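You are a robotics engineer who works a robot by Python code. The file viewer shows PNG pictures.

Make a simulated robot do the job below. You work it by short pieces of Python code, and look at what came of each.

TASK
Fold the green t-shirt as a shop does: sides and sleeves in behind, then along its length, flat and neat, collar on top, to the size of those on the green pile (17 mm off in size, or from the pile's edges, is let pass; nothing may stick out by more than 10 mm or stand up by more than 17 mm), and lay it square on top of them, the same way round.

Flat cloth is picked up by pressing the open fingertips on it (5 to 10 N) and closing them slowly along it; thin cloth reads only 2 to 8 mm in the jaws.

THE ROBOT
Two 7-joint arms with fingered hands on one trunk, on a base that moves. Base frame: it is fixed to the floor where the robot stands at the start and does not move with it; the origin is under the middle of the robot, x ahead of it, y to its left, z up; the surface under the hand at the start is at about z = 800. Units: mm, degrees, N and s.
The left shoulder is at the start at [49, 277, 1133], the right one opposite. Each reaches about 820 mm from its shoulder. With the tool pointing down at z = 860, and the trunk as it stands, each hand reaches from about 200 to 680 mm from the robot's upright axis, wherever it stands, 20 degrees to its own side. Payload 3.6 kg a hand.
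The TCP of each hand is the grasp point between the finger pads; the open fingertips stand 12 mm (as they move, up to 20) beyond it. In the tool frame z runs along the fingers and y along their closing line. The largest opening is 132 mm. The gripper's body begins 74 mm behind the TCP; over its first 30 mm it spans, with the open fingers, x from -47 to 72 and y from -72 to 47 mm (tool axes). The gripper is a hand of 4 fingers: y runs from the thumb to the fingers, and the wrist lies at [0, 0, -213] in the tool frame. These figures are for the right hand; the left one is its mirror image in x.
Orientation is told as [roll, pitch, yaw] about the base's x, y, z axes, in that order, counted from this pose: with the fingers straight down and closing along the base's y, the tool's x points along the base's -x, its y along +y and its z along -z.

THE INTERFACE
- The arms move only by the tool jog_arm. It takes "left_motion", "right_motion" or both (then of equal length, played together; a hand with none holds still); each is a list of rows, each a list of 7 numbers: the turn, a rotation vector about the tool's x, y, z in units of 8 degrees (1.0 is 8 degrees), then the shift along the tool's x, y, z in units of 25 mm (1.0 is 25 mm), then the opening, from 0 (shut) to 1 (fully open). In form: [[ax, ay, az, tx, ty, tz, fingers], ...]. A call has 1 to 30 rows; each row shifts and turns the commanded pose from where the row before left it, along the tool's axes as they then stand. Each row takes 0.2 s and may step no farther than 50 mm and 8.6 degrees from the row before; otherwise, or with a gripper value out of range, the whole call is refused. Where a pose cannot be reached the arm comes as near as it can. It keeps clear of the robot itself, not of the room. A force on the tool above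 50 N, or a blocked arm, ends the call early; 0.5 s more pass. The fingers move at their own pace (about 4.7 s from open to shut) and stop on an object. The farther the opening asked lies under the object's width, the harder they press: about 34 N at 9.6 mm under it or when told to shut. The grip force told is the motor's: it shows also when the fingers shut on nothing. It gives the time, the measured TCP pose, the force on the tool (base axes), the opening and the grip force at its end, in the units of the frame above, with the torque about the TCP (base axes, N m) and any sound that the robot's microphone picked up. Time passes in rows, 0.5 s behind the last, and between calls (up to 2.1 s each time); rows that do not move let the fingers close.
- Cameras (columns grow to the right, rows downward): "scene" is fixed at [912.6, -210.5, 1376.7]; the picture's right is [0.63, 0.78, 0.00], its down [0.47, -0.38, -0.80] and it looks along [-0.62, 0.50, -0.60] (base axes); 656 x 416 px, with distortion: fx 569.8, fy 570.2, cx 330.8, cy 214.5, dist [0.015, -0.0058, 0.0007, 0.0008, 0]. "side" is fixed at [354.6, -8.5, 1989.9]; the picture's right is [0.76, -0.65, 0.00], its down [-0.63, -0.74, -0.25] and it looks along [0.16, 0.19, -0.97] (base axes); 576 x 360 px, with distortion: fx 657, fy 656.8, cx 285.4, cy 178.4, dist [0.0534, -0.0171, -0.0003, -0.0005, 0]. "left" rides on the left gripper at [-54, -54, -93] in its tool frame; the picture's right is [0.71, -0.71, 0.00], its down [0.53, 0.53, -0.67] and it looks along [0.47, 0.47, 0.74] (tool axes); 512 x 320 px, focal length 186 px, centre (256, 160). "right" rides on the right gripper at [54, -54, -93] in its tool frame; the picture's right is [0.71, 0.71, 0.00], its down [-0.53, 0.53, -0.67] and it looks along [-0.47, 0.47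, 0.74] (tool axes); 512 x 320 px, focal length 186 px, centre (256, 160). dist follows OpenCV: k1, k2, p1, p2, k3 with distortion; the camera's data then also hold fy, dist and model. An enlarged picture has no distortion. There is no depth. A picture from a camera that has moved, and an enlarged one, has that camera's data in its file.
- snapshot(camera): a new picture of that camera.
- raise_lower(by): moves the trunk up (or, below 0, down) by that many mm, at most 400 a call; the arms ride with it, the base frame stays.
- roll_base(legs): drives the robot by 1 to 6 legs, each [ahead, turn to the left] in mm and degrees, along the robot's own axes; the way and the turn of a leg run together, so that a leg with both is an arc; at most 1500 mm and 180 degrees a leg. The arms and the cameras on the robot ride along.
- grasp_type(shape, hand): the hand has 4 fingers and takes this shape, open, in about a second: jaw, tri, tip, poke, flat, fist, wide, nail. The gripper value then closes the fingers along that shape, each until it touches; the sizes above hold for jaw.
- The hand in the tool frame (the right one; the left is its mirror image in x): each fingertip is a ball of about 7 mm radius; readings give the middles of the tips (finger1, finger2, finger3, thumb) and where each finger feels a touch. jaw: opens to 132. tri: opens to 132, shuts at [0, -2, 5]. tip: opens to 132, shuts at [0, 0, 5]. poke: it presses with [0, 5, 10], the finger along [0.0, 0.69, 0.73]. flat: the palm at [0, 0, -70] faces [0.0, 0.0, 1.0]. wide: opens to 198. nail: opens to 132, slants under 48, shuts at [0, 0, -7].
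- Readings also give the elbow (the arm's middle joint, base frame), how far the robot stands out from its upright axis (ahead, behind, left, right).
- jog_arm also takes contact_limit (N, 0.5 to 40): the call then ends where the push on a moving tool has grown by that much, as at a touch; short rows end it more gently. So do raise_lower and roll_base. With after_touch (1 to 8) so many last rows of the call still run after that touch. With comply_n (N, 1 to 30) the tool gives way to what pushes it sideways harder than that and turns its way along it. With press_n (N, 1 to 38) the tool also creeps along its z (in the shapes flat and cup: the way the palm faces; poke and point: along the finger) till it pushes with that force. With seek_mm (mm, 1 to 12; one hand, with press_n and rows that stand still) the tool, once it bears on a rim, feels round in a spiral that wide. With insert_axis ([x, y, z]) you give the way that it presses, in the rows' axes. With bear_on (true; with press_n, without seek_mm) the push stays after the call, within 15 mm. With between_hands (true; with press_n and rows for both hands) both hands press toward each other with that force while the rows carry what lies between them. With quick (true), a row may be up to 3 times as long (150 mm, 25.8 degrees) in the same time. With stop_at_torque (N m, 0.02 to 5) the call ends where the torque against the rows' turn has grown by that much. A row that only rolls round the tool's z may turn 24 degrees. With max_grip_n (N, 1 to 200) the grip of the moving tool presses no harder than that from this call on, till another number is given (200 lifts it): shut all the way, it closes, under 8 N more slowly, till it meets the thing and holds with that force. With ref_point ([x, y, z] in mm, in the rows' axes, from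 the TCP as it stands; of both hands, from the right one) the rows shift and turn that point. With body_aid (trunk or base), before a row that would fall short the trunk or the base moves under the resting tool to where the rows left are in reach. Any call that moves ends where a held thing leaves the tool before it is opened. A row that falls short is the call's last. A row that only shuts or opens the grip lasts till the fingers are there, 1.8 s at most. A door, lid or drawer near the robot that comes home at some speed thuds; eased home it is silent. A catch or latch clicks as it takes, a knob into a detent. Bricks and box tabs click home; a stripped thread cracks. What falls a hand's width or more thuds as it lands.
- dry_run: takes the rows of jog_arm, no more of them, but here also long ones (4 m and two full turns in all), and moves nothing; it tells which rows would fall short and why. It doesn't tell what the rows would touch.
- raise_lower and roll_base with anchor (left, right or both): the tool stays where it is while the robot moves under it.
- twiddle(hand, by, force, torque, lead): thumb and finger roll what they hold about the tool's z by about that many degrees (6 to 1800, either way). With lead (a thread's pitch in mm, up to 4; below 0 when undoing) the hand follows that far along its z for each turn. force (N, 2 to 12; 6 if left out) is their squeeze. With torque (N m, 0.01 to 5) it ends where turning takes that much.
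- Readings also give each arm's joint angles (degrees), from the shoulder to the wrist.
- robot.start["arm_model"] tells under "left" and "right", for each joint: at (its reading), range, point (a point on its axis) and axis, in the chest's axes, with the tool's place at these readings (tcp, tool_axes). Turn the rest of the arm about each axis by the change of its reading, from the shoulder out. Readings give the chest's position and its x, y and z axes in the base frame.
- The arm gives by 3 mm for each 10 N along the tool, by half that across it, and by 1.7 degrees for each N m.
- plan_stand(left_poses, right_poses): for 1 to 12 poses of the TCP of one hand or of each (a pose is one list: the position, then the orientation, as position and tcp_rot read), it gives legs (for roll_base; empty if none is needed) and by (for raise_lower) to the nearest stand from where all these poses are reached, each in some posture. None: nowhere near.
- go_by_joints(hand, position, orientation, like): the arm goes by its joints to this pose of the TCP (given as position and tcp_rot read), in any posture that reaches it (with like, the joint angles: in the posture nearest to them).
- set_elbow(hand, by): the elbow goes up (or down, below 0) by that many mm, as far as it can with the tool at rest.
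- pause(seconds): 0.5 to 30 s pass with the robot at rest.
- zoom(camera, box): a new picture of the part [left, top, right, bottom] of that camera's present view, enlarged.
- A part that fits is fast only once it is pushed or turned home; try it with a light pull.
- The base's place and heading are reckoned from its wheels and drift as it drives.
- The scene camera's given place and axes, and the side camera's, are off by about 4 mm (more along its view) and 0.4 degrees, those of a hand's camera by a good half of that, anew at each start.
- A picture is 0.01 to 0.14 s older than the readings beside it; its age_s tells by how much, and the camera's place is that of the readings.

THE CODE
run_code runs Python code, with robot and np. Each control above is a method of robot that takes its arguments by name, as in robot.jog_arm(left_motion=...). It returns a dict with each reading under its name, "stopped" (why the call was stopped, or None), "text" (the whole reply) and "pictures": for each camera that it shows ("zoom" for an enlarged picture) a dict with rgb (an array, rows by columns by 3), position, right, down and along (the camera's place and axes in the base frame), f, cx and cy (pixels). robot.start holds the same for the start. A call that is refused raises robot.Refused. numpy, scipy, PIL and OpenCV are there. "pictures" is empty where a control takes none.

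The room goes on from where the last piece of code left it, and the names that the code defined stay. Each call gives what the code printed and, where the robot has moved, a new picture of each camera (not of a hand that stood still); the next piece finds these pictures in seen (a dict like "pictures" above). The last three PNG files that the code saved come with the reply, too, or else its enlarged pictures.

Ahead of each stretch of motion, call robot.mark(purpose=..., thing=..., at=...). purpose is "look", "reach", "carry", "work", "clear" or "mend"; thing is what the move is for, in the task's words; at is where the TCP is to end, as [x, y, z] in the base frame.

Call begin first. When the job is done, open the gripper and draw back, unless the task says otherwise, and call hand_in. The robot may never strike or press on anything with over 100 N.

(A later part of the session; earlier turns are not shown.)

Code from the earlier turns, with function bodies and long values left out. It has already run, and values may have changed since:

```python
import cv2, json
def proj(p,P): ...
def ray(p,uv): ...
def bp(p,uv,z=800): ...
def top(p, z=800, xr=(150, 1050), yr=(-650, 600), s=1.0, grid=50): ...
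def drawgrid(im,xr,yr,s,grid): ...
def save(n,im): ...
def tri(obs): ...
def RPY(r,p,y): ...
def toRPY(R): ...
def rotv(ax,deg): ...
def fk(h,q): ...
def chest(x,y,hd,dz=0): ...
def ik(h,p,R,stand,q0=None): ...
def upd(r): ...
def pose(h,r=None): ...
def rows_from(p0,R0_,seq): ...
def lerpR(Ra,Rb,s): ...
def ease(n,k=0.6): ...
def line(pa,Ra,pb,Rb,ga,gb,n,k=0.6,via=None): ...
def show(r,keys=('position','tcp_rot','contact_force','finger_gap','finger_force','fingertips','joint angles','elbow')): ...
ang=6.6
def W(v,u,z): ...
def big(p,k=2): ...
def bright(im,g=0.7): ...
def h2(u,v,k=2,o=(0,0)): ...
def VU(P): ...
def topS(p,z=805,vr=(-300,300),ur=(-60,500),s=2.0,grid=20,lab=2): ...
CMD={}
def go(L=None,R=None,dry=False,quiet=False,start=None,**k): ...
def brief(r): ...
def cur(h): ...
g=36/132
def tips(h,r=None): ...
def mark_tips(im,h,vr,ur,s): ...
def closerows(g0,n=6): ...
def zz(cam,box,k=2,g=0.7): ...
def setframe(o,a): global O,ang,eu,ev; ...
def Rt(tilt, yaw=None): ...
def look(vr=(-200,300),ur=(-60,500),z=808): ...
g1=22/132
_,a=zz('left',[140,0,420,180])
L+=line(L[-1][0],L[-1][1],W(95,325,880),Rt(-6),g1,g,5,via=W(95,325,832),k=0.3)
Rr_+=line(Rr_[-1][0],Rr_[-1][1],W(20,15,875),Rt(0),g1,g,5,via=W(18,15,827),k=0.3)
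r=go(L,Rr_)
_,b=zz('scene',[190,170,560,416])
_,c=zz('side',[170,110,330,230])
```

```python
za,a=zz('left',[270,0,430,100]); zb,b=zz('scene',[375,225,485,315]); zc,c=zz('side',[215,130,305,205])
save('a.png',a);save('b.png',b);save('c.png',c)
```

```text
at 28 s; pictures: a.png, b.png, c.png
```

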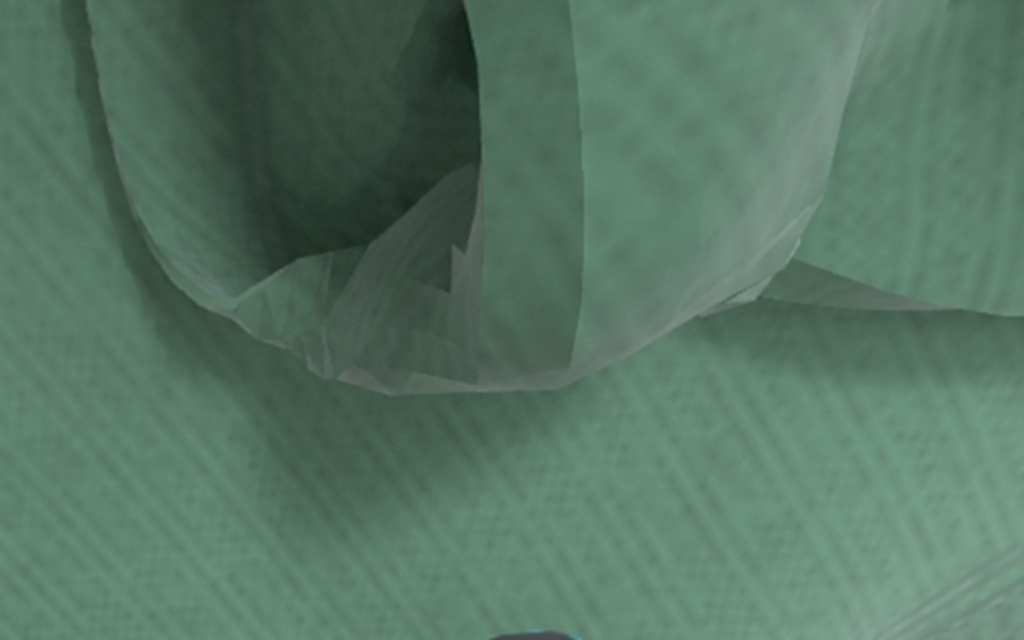

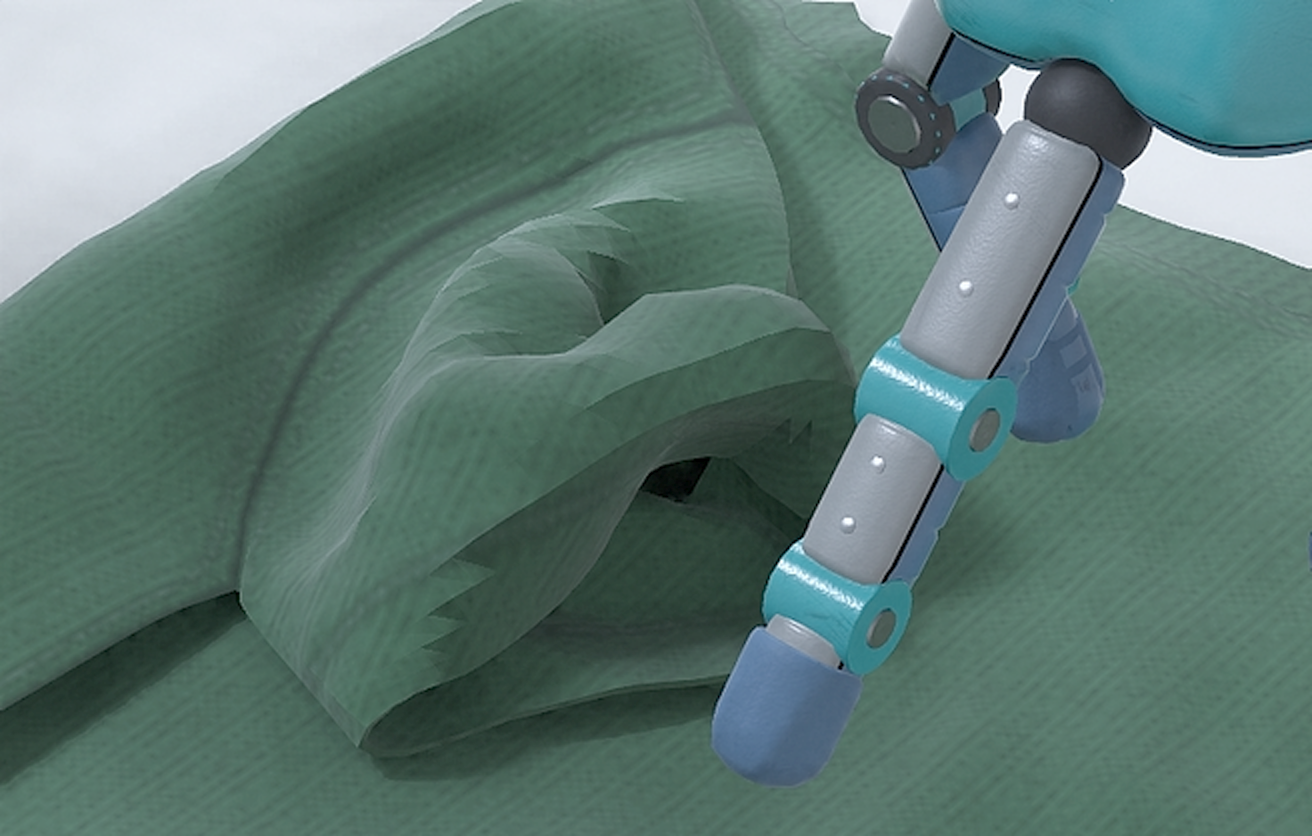

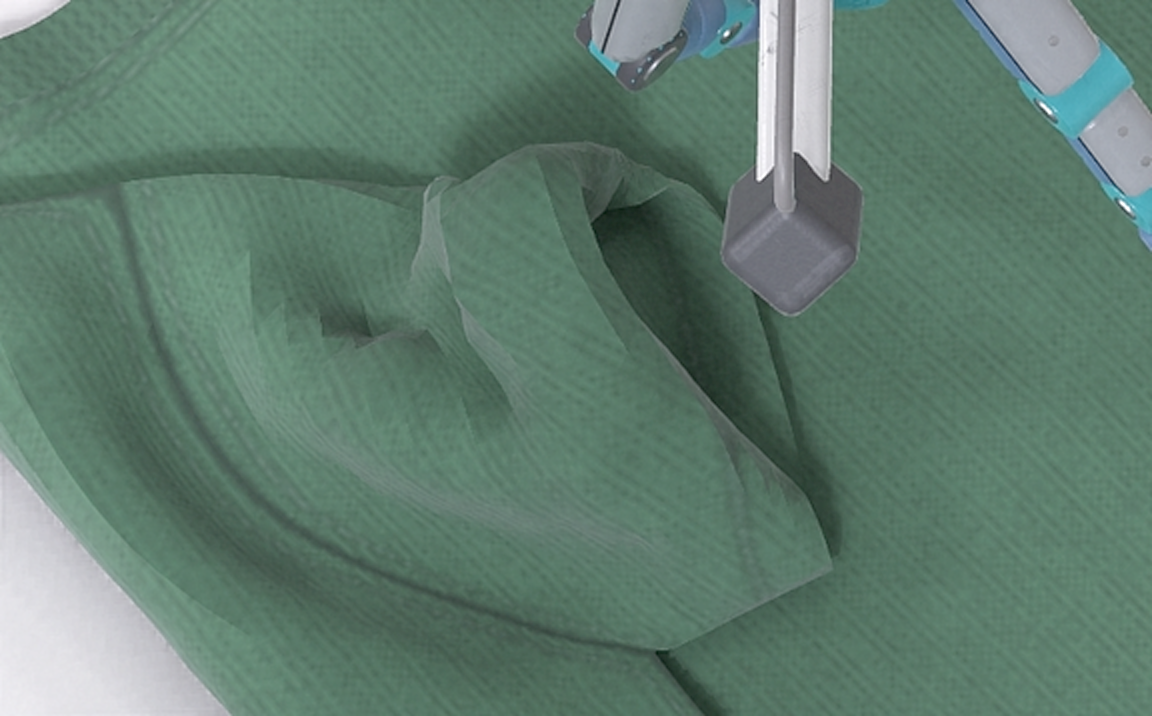

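```python
def T(*obs):
    X,res=tri([(p,h2(*uv)) for p,uv in obs]); return VU(X)[0].tolist(),round(X[2],1),[tuple(r) for r in res]
print('kink',T((za,(760,297)),(zc,(440,180))))
print('back edge',T((za,(235,305)),(zc,(668,185))))
print('crest',T((za,(572,365)),(zc,(540,150)),(zb,(830,330))))
print('rim',T((za,(480,385)),(zc,(580,160))))
print('lower corner',T((zb,(365,745)),(zc,(832,568))))
print('armpit',T((zb,(240,592)),(zc,(660,652))))
print('dimple',T((zb,(600,325)),(zc,(360,345))))
print('seam top',T((zb,(752,122)),(zc,(120,185))))
print('crest mid',T((zb,(580,410)),(zc,(632,350))))
save('a.png',topS(zc,825,(-70,90),(230,410),5,10))
save('b.png',topS(za,820,(-70,90),(230,410),5,10))
```

```text
kink ([7.4, 347.4], np.float64(829.7), [(np.float64(-2.0), np.float64(9.8)), (np.float64(0.4), np.float64(4.0))])
back edge ([45.2, 323.9], np.float64(795.2), [(np.float64(0.9), np.float64(6.4)), (np.float64(1.0), np.float64(3.2))])
crest ([24.2, 335.7], np.float64(843.7), [(np.float64(-0.1), np.float64(19.6)), (np.float64(1.1), np.float64(-0.3)), (np.float64(-10.2), np.float64(3.2))])
rim ([29.0, 330.5], np.float64(839.1), [(np.float64(0.4), np.float64(-1.6)), (np.float64(-0.0), np.float64(-0.8))])
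lower corner ([13.5, 246.4], np.float64(809.8), [(np.float64(-9.3), np.float64(1.9)), (np.float64(-0.8), np.float64(-7.3))])
armpit ([-21.7, 257.9], np.float64(808.3), [(np.float64(-8.4), np.float64(1.7)), (np.float64(-0.8), np.float64(-6.8))])
dimple ([-21.1, 342.0], np.float64(812.4), [(np.float64(-7.9), np.float64(1.7)), (np.float64(-0.4), np.float64(-6.8))])
seam top ([-33.3, 396.6], np.float64(817.0), [(np.float64(-5.6), np.float64(1.1)), (np.float64(-0.2), np.float64(-4.9))])
crest mid ([10.0, 296.6], np.float64(843.0), [(np.float64(-5.2), np.float64(1.0)), (np.float64(-0.3), np.float64(-4.3))])
at 28 s; pictures: a.png, b.png
```

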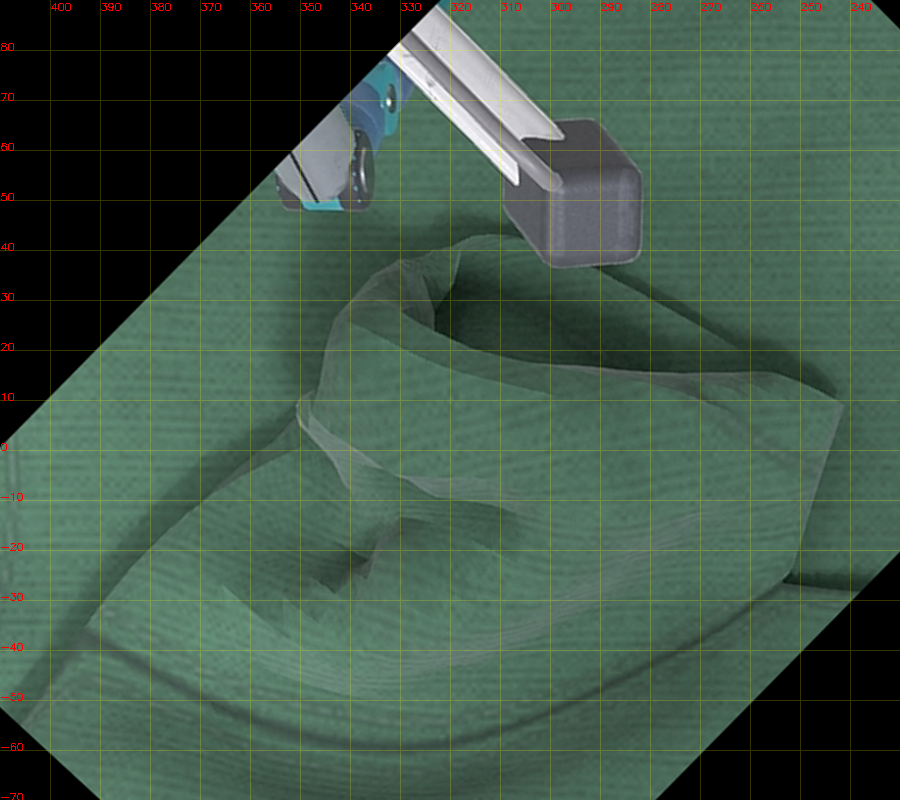

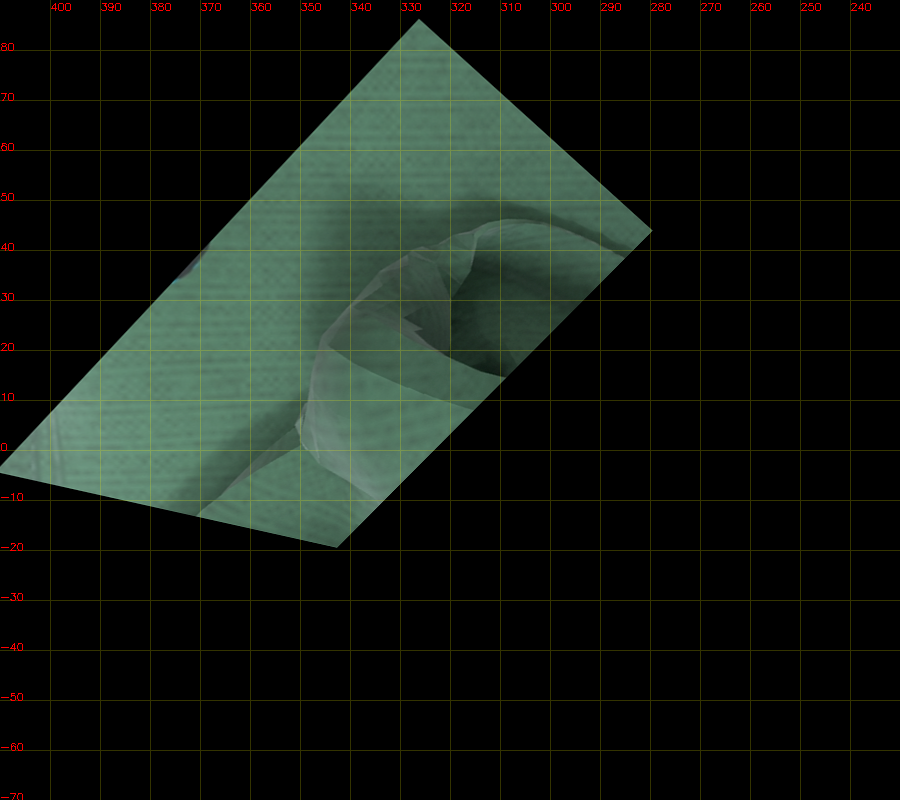

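```python
for uv in [(710,458),(650,470),(690,500),(810,540)]:
    print(uv,T((za,(475,160)),(zb,uv)))
print(T((za,(370,243)),(zb,(810,540))))
# epipolar lines from the scene zoom in the left zoom
im=bright(big(za),0.55).copy(); im2=bright(big(zb),0.55).copy()
for uv,c in [((710,458),(255,0,0)),((650,470),(0,0,255)),((805,535),(255,255,0)),((560,600),(255,0,255))]:
    cv2.circle(im2,uv,4,c,-1)
    for z in range(805,846,5):
        X=bp(zb,[h2(*uv)],z)[0]; q=proj(za,X)*2
        cv2.circle(im,(int(q[0]),int(q[1])),3,c,-1); cv2.putText(im,str(z),(int(q[0])+3,int(q[1])),0,0.4,c,1)
        if z%10==0: print(uv,z,VU(X)[0])
save('a.png',im);save('b.png',im2)
```

```text
(710, 458) ([20.4, 318.6], np.float64(827.0), [(np.float64(-1.0), np.float64(3.3)), (np.float64(-1.7), np.float64(-0.1))])
(650, 470) ([16.8, 316.5], np.float64(823.7), [(np.float64(7.7), np.float64(-27.2)), (np.float64(13.4), np.float64(-0.8))])
(690, 500) ([18.0, 321.6], np.float64(814.8), [(np.float64(2.1), np.float64(-7.3)), (np.float64(3.8), np.float64(-0.3))])
(810, 540) ([23.8, 331.3], np.float64(804.1), [(np.float64(-14.2), np.float64(42.7)), (np.float64(-25.7), np.float64(-0.2))])
([32.6, 324.6], np.float64(814.1), [(np.float64(-4.7), np.float64(20.9)), (np.float64(-12.6), np.float64(1.1))])
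(710, 458) 810 [ 10.4 334.9]
(710, 458) 820 [ 16.5 325.6]
(710, 458) 830 [ 22.6 316.2]
(710, 458) 840 [ 28.7 306.9]
(650, 470) 810 [  5.8 325.9]
(650, 470) 820 [ 12.  316.7]
(650, 470) 830 [ 18.1 307.5]
(650, 470) 840 [ 24.3 298.3]
(805, 535) 810 [ 31.4 331.9]
(805, 535) 820 [ 37.1 322.6]
(805, 535) 830 [ 42.8 313.3]
(805, 535) 840 [ 48.5 304. ]
(560, 600) 810 [ 14.9 293.3]
(560, 600) 820 [ 20.9 284.7]
(560, 600) 830 [ 26.9 276.1]
(560, 600) 840 [ 32.9 267.5]
at 28 s; pictures: a.png, b.png
```

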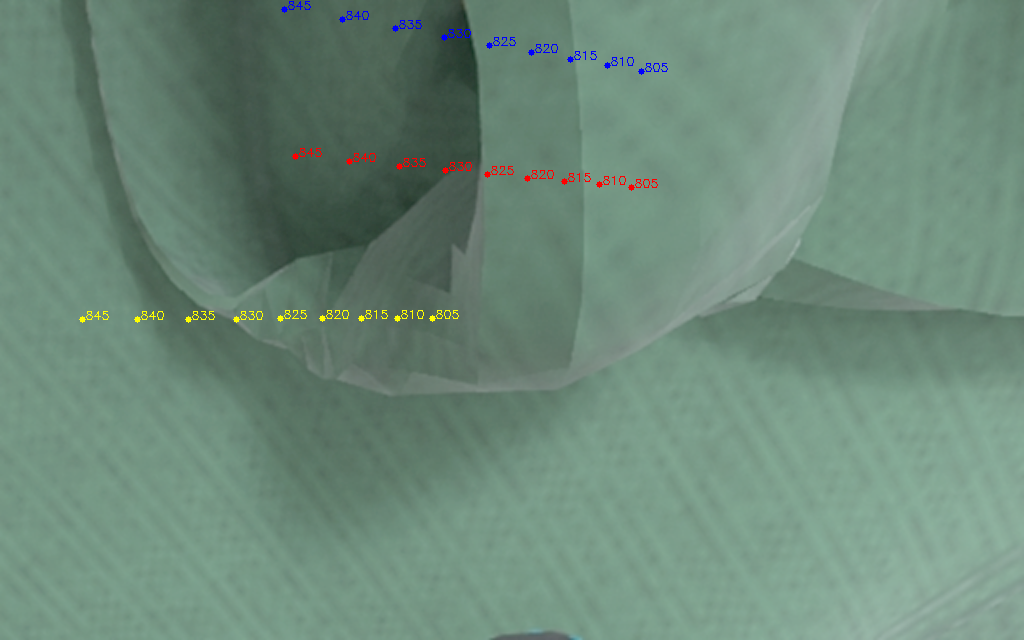

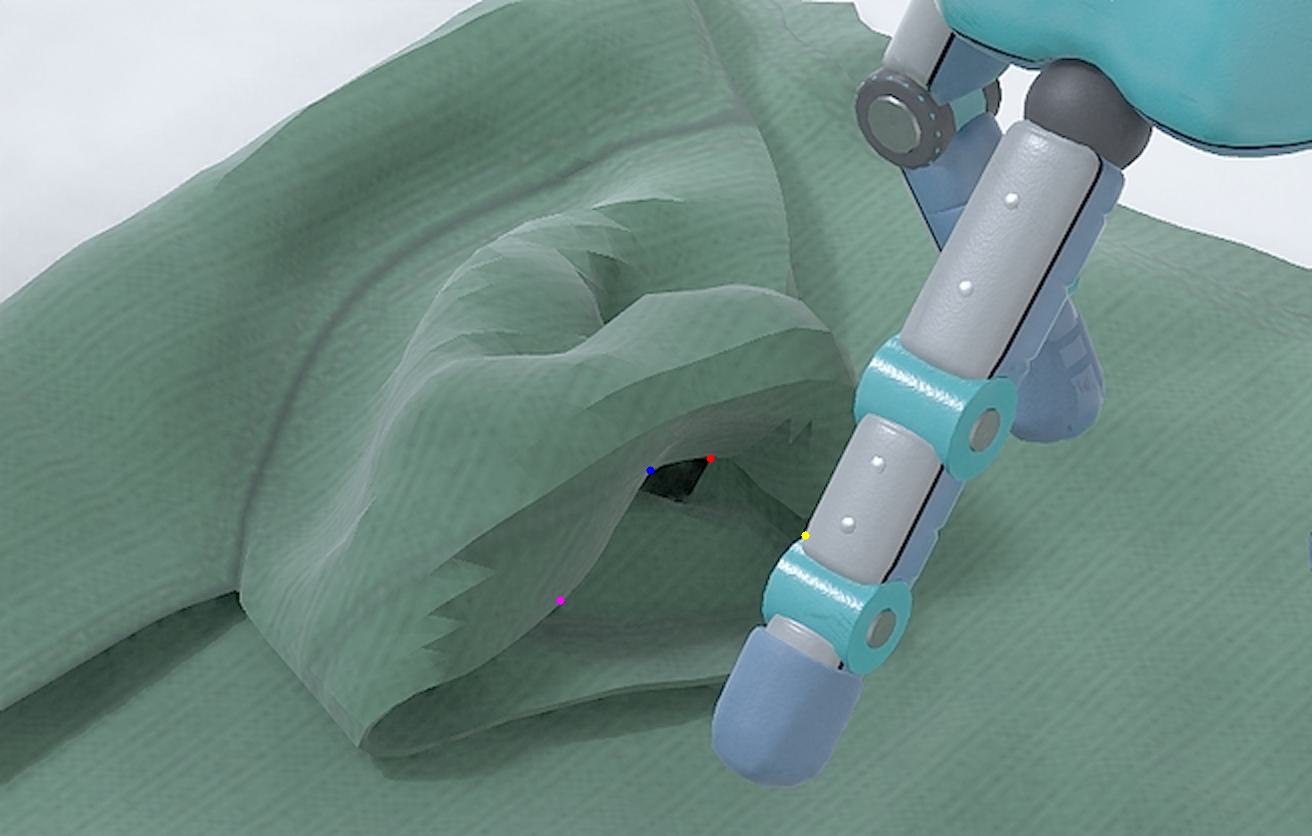

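```python
robot.mark(purpose='mend',thing='green t-shirt: curled cuff of the near sleeve',at=W(-18,312,840).tolist())
gm=44/132; Rm=Rt(28,ang-90-6)
def ball(v,u,z,R,gap=44): return W(v,u,z)-R@np.array([0,(gap+14)/2,5.])
from scipy.interpolate import CubicSpline
def spline(pts,n,k=0.4):
    pts=np.array(pts,float); d=np.r_[0,np.cumsum(np.linalg.norm(np.diff(pts,axis=0),axis=1))]; d/=d[-1]
    return CubicSpline(d,pts,bc_type='natural')(ease(n,k))
p0,R0l=cur('left')
ps=spline([p0,ball(70,300,862,Rm),ball(48,303,838,Rm)],7,0.2)
L=[(p,lerpR(R0l,Rm,s),g+(gm-g)*s) for p,s in zip(ps,ease(7,0.5))]
L+=[(p,Rm,gm) for p in spline([ps[-1],ball(33,306,824,Rm),ball(20,309,821.5,Rm),ball(6,312,821.5,Rm)],7,0.2)]
d=go(L,None,dry=True)
```

```text
every row is in reach
left fingertips at the last pose, as now bent (base frame): [[508.0, 176.0, 849.0], [525.0, 271.0, 821.0], [512.0, 368.0, 840.0], [481.0, 273.0, 844.0]]
at 28 s; pictures: scene, side
```

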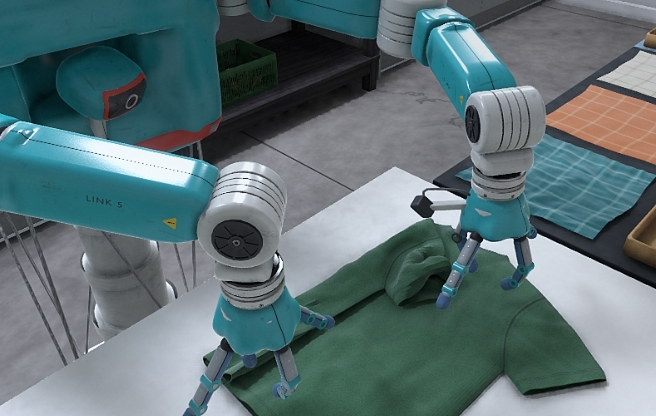

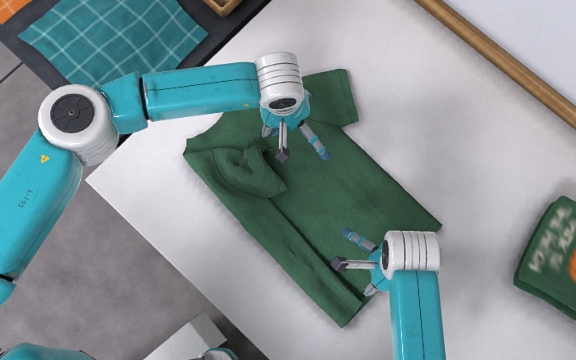

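```python
CMD['left']=None;CMD['right']=None
r=go(L,None); print(VU(tips('left')),tips('left')[:,2])
za,a=zz('left',[150,70,350,230]); zb,b=zz('scene',[365,215,495,325]); zc,c=zz('side',[205,120,315,215])
save('a.png',a);save('b.png',b);save('c.png',c)
```

```text
t 31.6 stopped None base [-2.1, -0.2, 0.1] chest z 1117.7
left [505.1, 271.7, 839.2] vu [-17.8 314.5] [-27.7, -2.7, -91.2] F [-0.4, -0.1, 0.2] gap 42.7 grip 0.1 q [72.3, 38.0, -65.9, 52.4, -84.9, 107.0, -153.1]
right [563.7, -24.0, 871.6] vu [20.  15.4] [-0.1, -0.3, -85.9] F [0.1, -0.1, -0.1] gap 35.0 grip 0.1 q [97.3, 13.3, -95.7, 46.2, 108.8, -76.3, 44.9]
[[-22.1 218.9]
 [  4.5 311.3]
 [ -5.2 410.1]
 [-45.6 317.6]] [851.45417694 820.85125834 842.68362337 847.65247628]
at 32 s; pictures: scene, left, side, a.png, b.png, c.png
```

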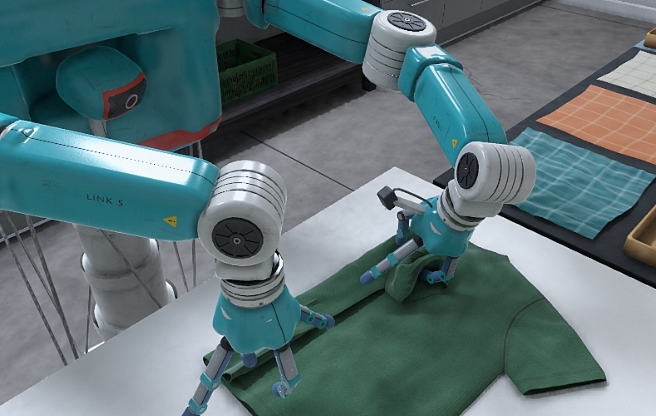

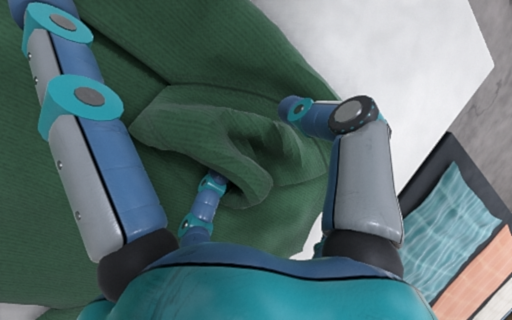

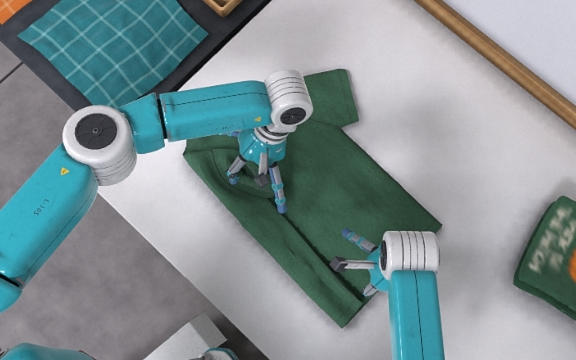

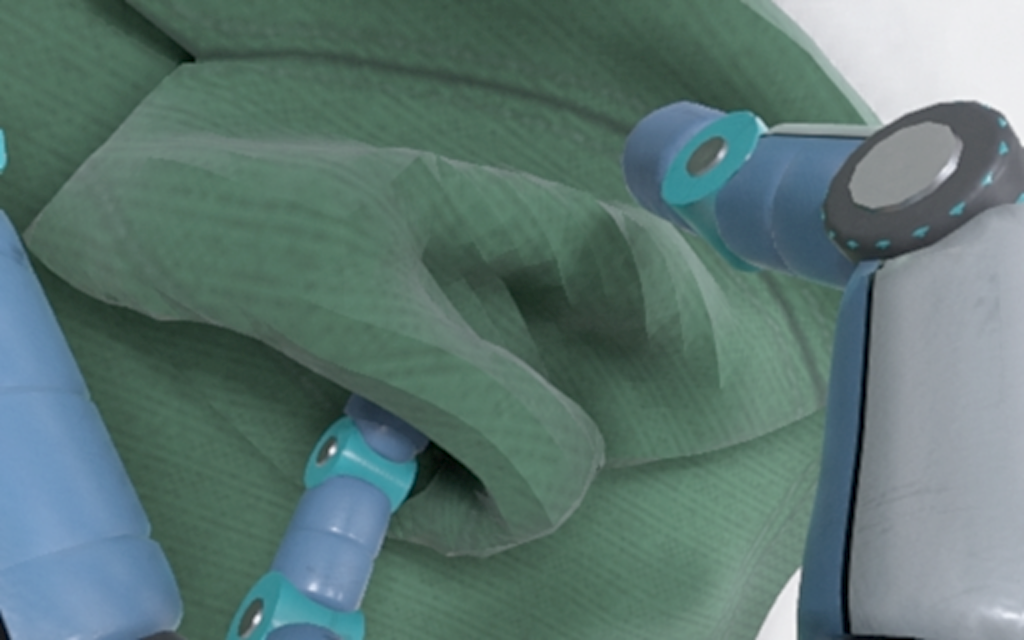

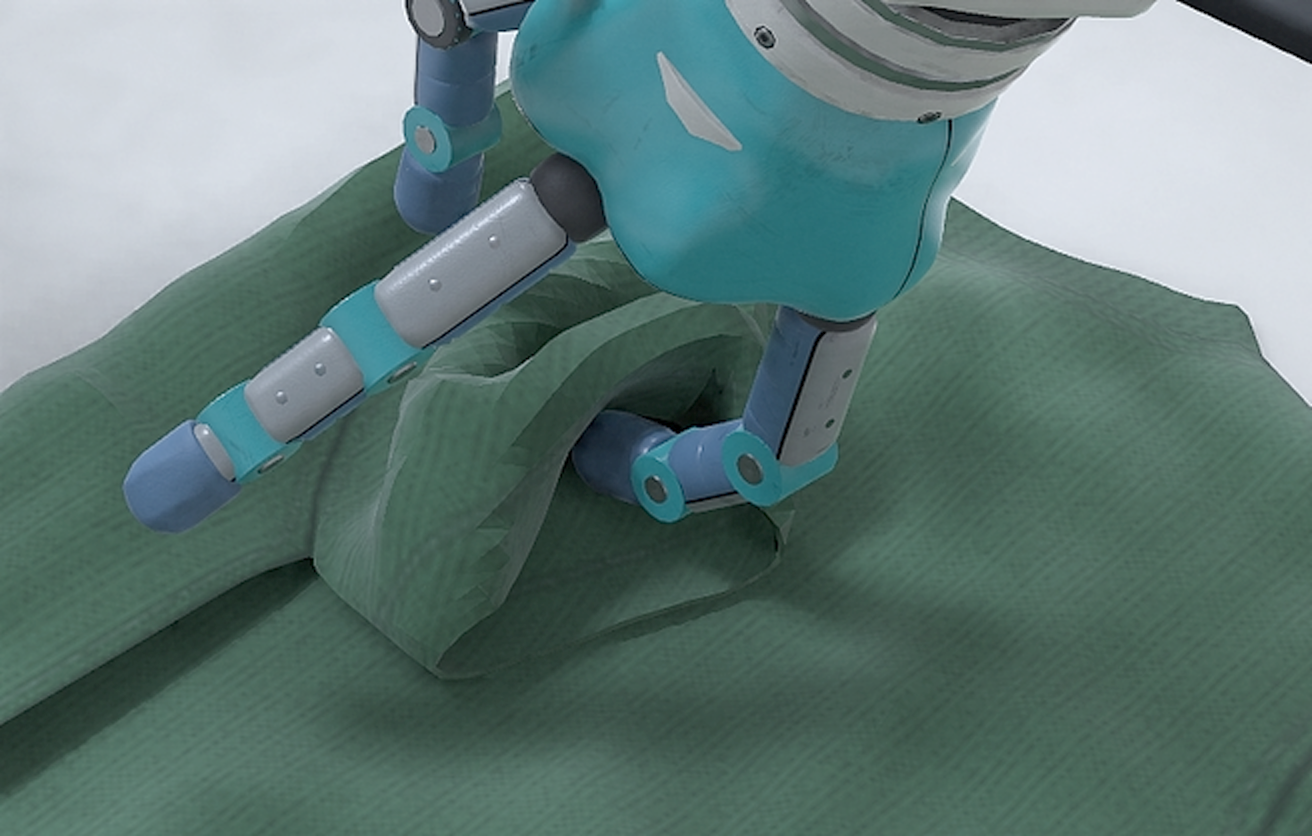

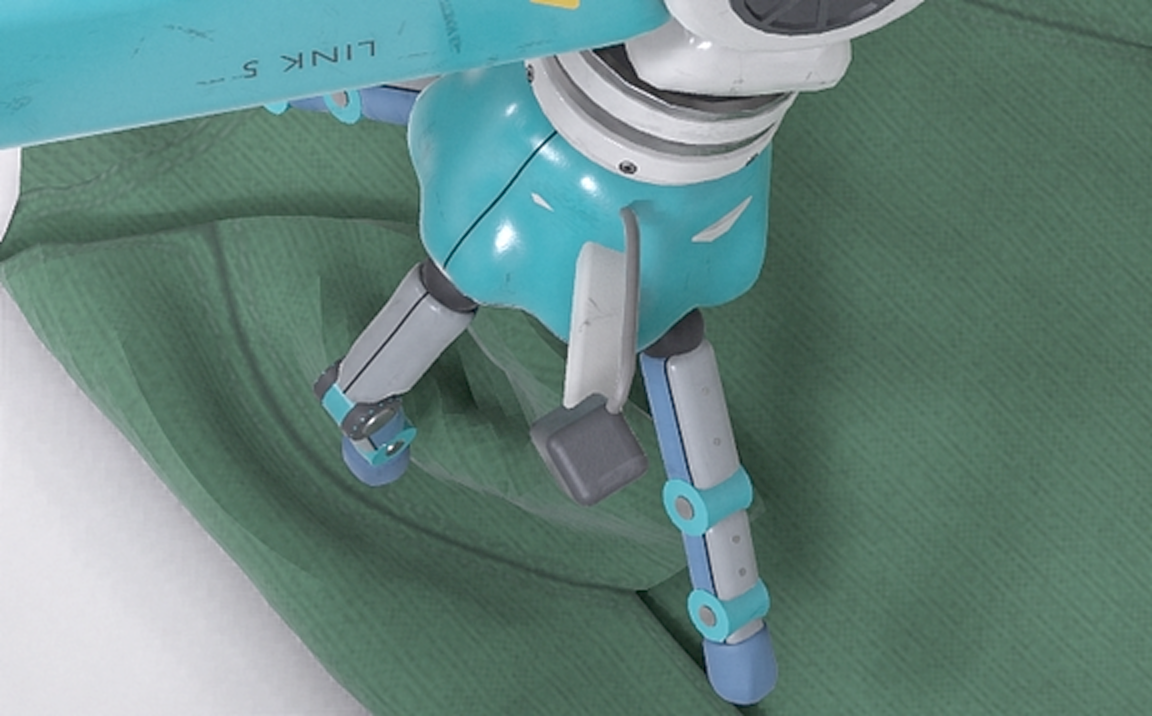

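```python
robot.mark(purpose='mend',thing='green t-shirt: draw out the curled cuff',at=ball(50,320,836,Rm).tolist())
p0,_=cur('left')
L=[(p,Rm,gm) for p in spline([p0,ball(3,317,832,Rm),ball(10,323,841,Rm),ball(30,323,841,Rm),ball(52,319,834,Rm)],12,0.3)]
r=go(L,None); print(VU(tips('left')),tips('left')[:,2])
za,a=zz('left',[150,40,380,230]); zb,b=zz('scene',[365,215,495,325]); zc,c=zz('side',[205,120,315,215])
save('a.png',a);save('b.png',b);save('c.png',c)
```

```text
t 34.2 stopped None base [-2.1, -0.2, 0.1] chest z 1117.2
left [546.3, 281.8, 853.7] vu [ 24.  321.7] [-27.6, -2.8, -91.2] F [-0.1, -0.2, 0.0] gap 42.7 grip 0.1 q [81.1, 25.0, -72.9, 18.8, -84.8, 108.5, -172.5]
right [563.7, -23.9, 871.7] vu [20.  15.5] [-0.1, -0.3, -85.9] F [0.0, -0.4, -0.1] gap 35.0 grip 0.0 q [97.4, 13.4, -95.7, 46.3, 108.8, -76.3, 44.9]
{'left hand out of reach, approached as far as the arm can': 'row 12 (row 12: joint 7 at its end (1 is at the shoulder); short by 5.0 mm and 0.0 degrees)'}
[[ 19.7 226.2]
 [ 46.3 318.4]
 [ 36.5 417.3]
 [ -3.8 324.8]] [866.12855063 835.39263729 857.02215561 862.10265129]
at 34 s; pictures: scene, left, side, a.png, b.png, c.png
```

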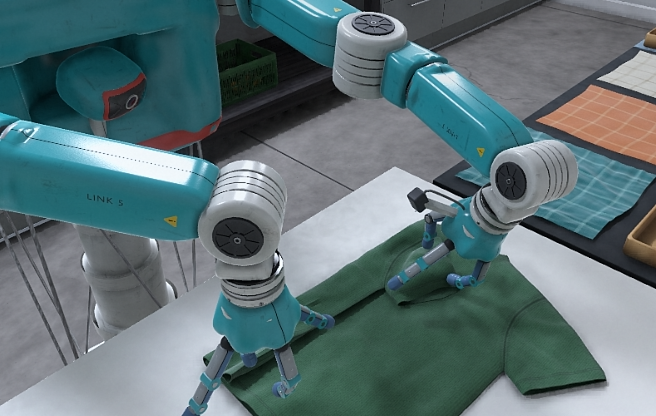

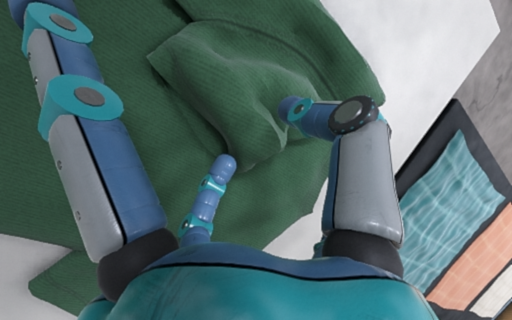

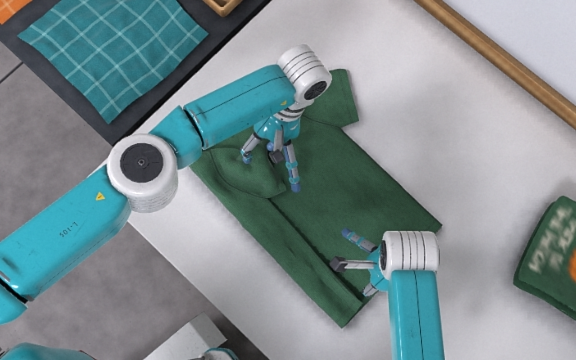

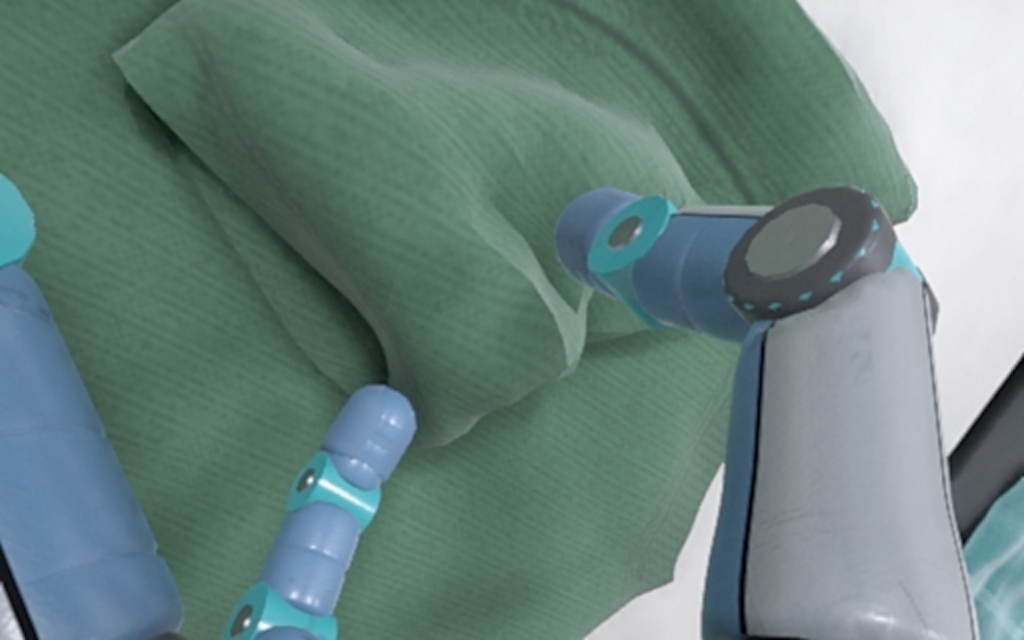

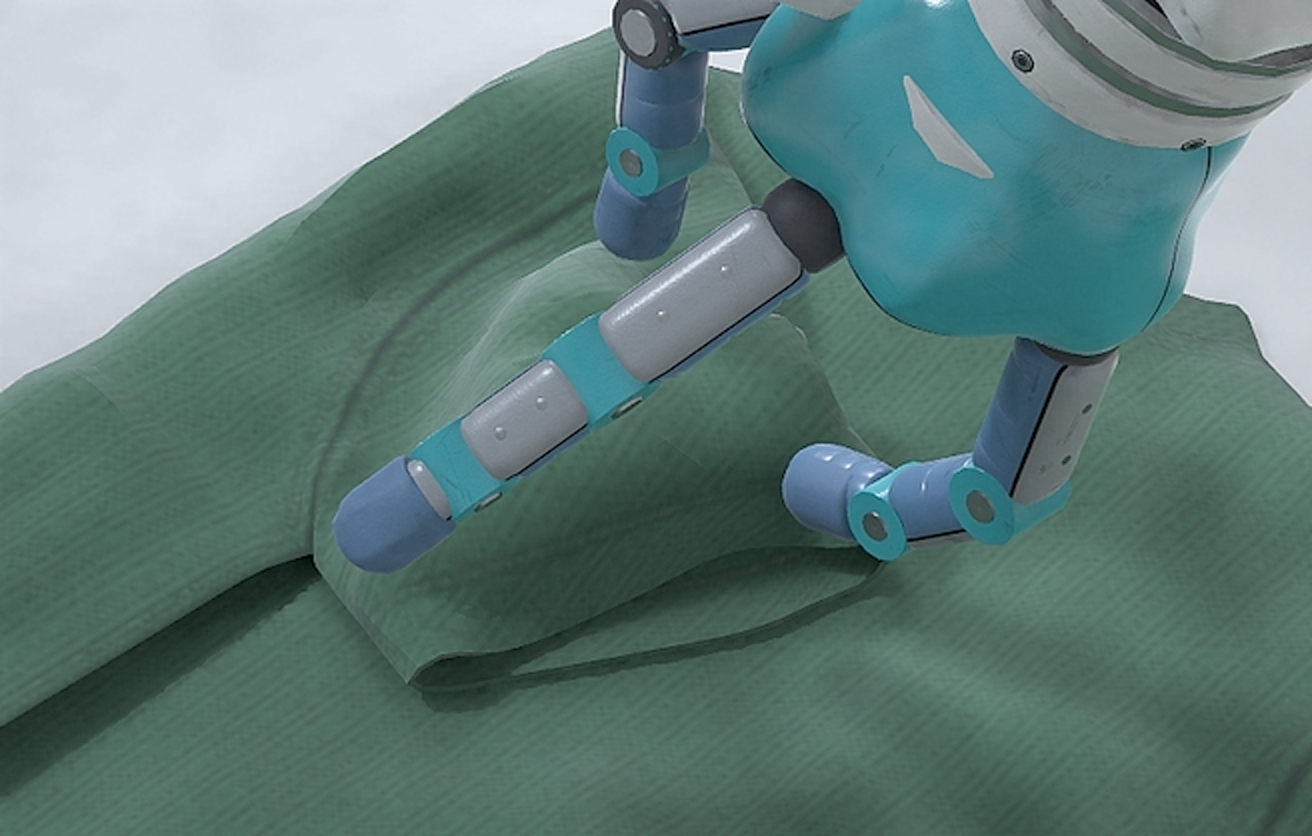

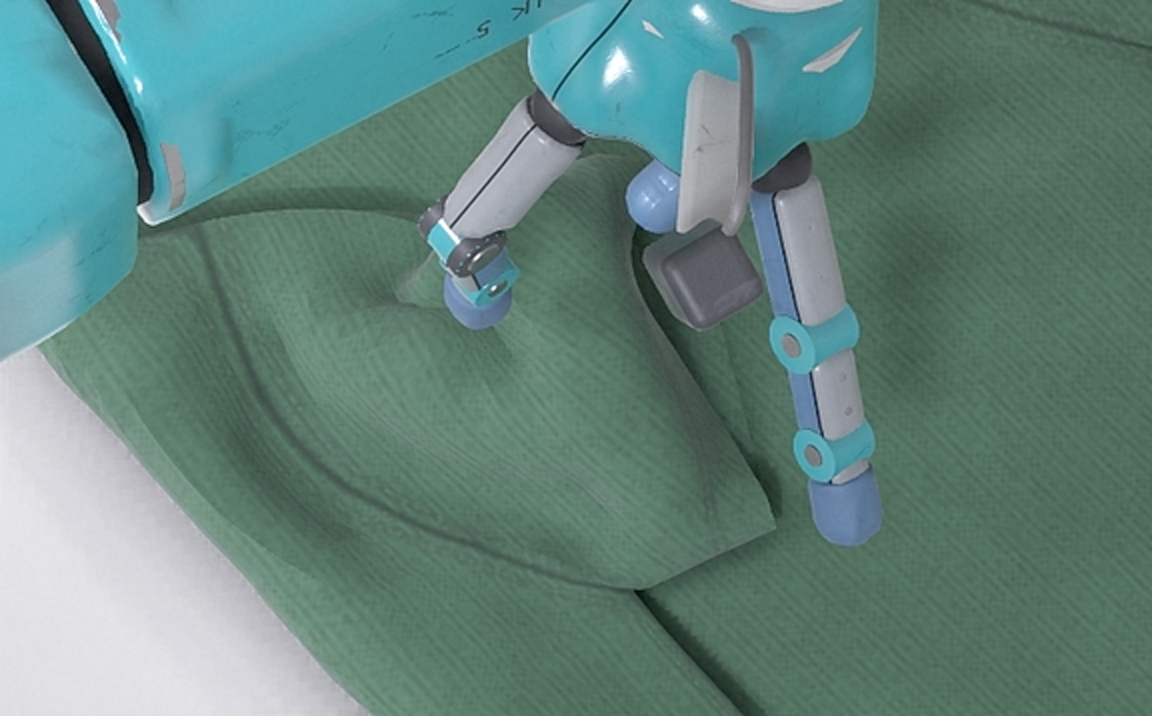

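```python
print('kink crest',T((za,(580,360)),(zb,(800,328))))
print('lower corner',T((za,(115,57)),(zb,(412,682)),(zc,(775,527))))
print('tip',T((za,(440,445)),(zc,(620,157))))
print('tip2',T((za,(440,445)),(zb,(885,555))))
print('ball',T((za,(380,420)),(zb,(822,485)),(zc,(660,197))))
save('a.png',topS(za,818,(-100,90),(230,430),5,10))
```

```text
kink crest ([12.5, 355.0], np.float64(828.9), [(np.float64(2.3), np.float64(5.4)), (np.float64(-7.1), np.float64(2.7))])
lower corner ([13.5, 242.6], np.float64(815.2), [(np.float64(9.2), np.float64(4.3)), (np.float64(-10.6), np.float64(-2.1)), (np.float64(6.6), np.float64(-4.5))])
tip ([46.2, 334.2], np.float64(828.3), [(np.float64(0.4), np.float64(-0.5)), (np.float64(0.5), np.float64(-0.5))])
tip2 ([50.5, 342.4], np.float64(806.7), [(np.float64(-1.2), np.float64(-2.4)), (np.float64(3.6), np.float64(-1.8))])
ball ([46.0, 317.9], np.float64(835.4), [(np.float64(4.4), np.float64(1.3)), (np.float64(-5.2), np.float64(1.6)), (np.float64(3.1), np.float64(-2.0))])
at 34 s; pictures: a.png
```

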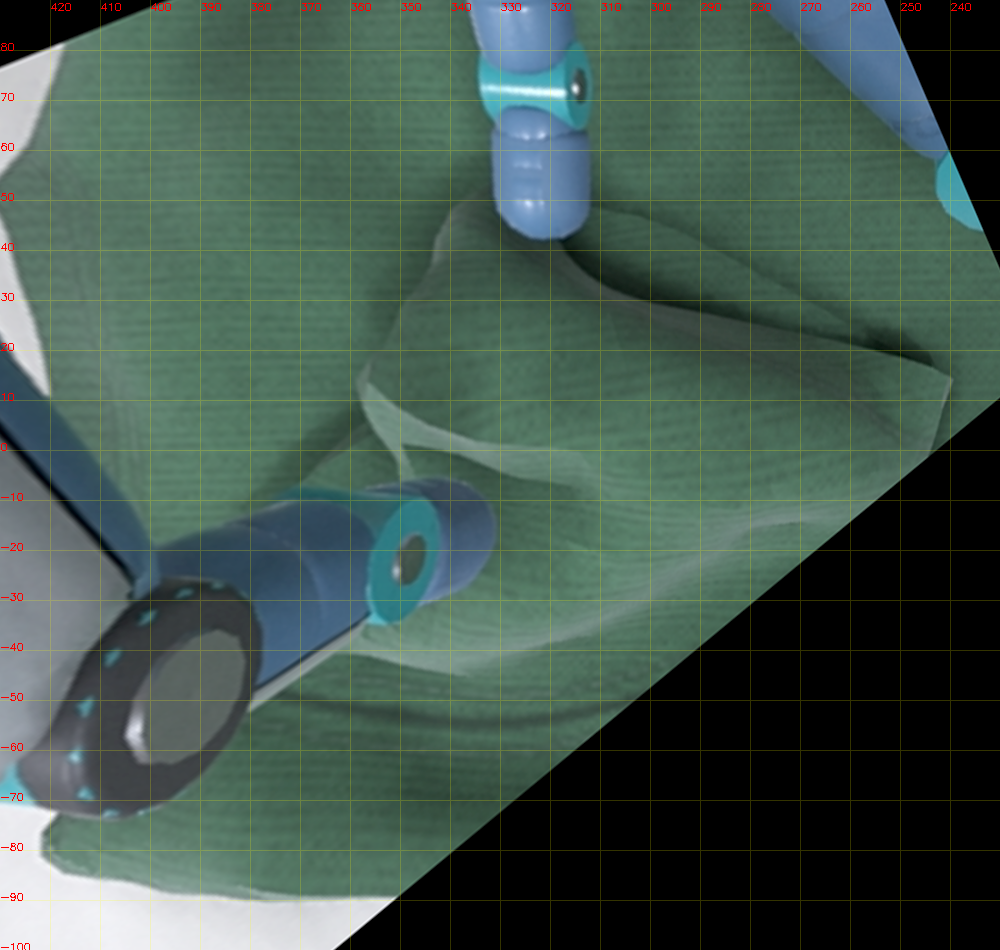

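```python
robot.mark(purpose='mend',thing='green t-shirt: smooth the near sleeve',at=W(8,332,822).tolist())
CMD['left']=None
p0,R0l=cur('left'); Rv=Rt(0); g2=80/132
L=line(p0,R0l,W(-5,333,832),Rv,gm,g2,9,via=W(5,333,872))
go(L,None,dry=True)
r=go(L,None,quiet=True)
L=[(W(-5,333,826),Rv,g2)]*5
r=go(L,None,press_n=3); print(VU(tips('left')),tips('left')[:,2])
za,a=zz('left',[120,20,400,230]); zb,b=zz('scene',[355,205,505,335])
save('a.png',a);save('b.png',b)
```

```text
every row is in reach
left fingertips at the last pose, as now bent (base frame): [[523.0, 195.0, 841.0], [544.0, 293.0, 827.0], [510.0, 387.0, 841.0], [488.0, 289.0, 826.0]]
t 38.0 stopped None base [-2.1, -0.2, 0.1] chest z 1116.2
left [516.6, 290.7, 819.8] vu [ -5.  332.6] [0.1, 0.3, -86.0] F [0.2, 0.5, 0.7] gap 79.2 grip 0.0 q [64.7, 54.1, -64.4, 86.6, -100.4, 84.4, -131.8]
right [563.9, -24.5, 871.5] vu [20.2 14.9] [-0.1, -0.3, -85.9] F [0.1, -0.2, -0.1] gap 35.0 grip 0.1 q [97.4, 13.5, -95.6, 46.3, 108.8, -76.4, 44.9]
{'left_mean force': [0.05, 0.11, 0.14], 'right_mean force': [0.09, -0.19, 0.0]}
[[ -4.8 236.6]
 [ 40.8 332.7]
 [ -5.4 428.7]
 [-51.5 332.5]] [828.19773551 814.68001414 829.20251698 813.21789515]
at 38 s; pictures: scene, left, side, a.png, b.png
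```

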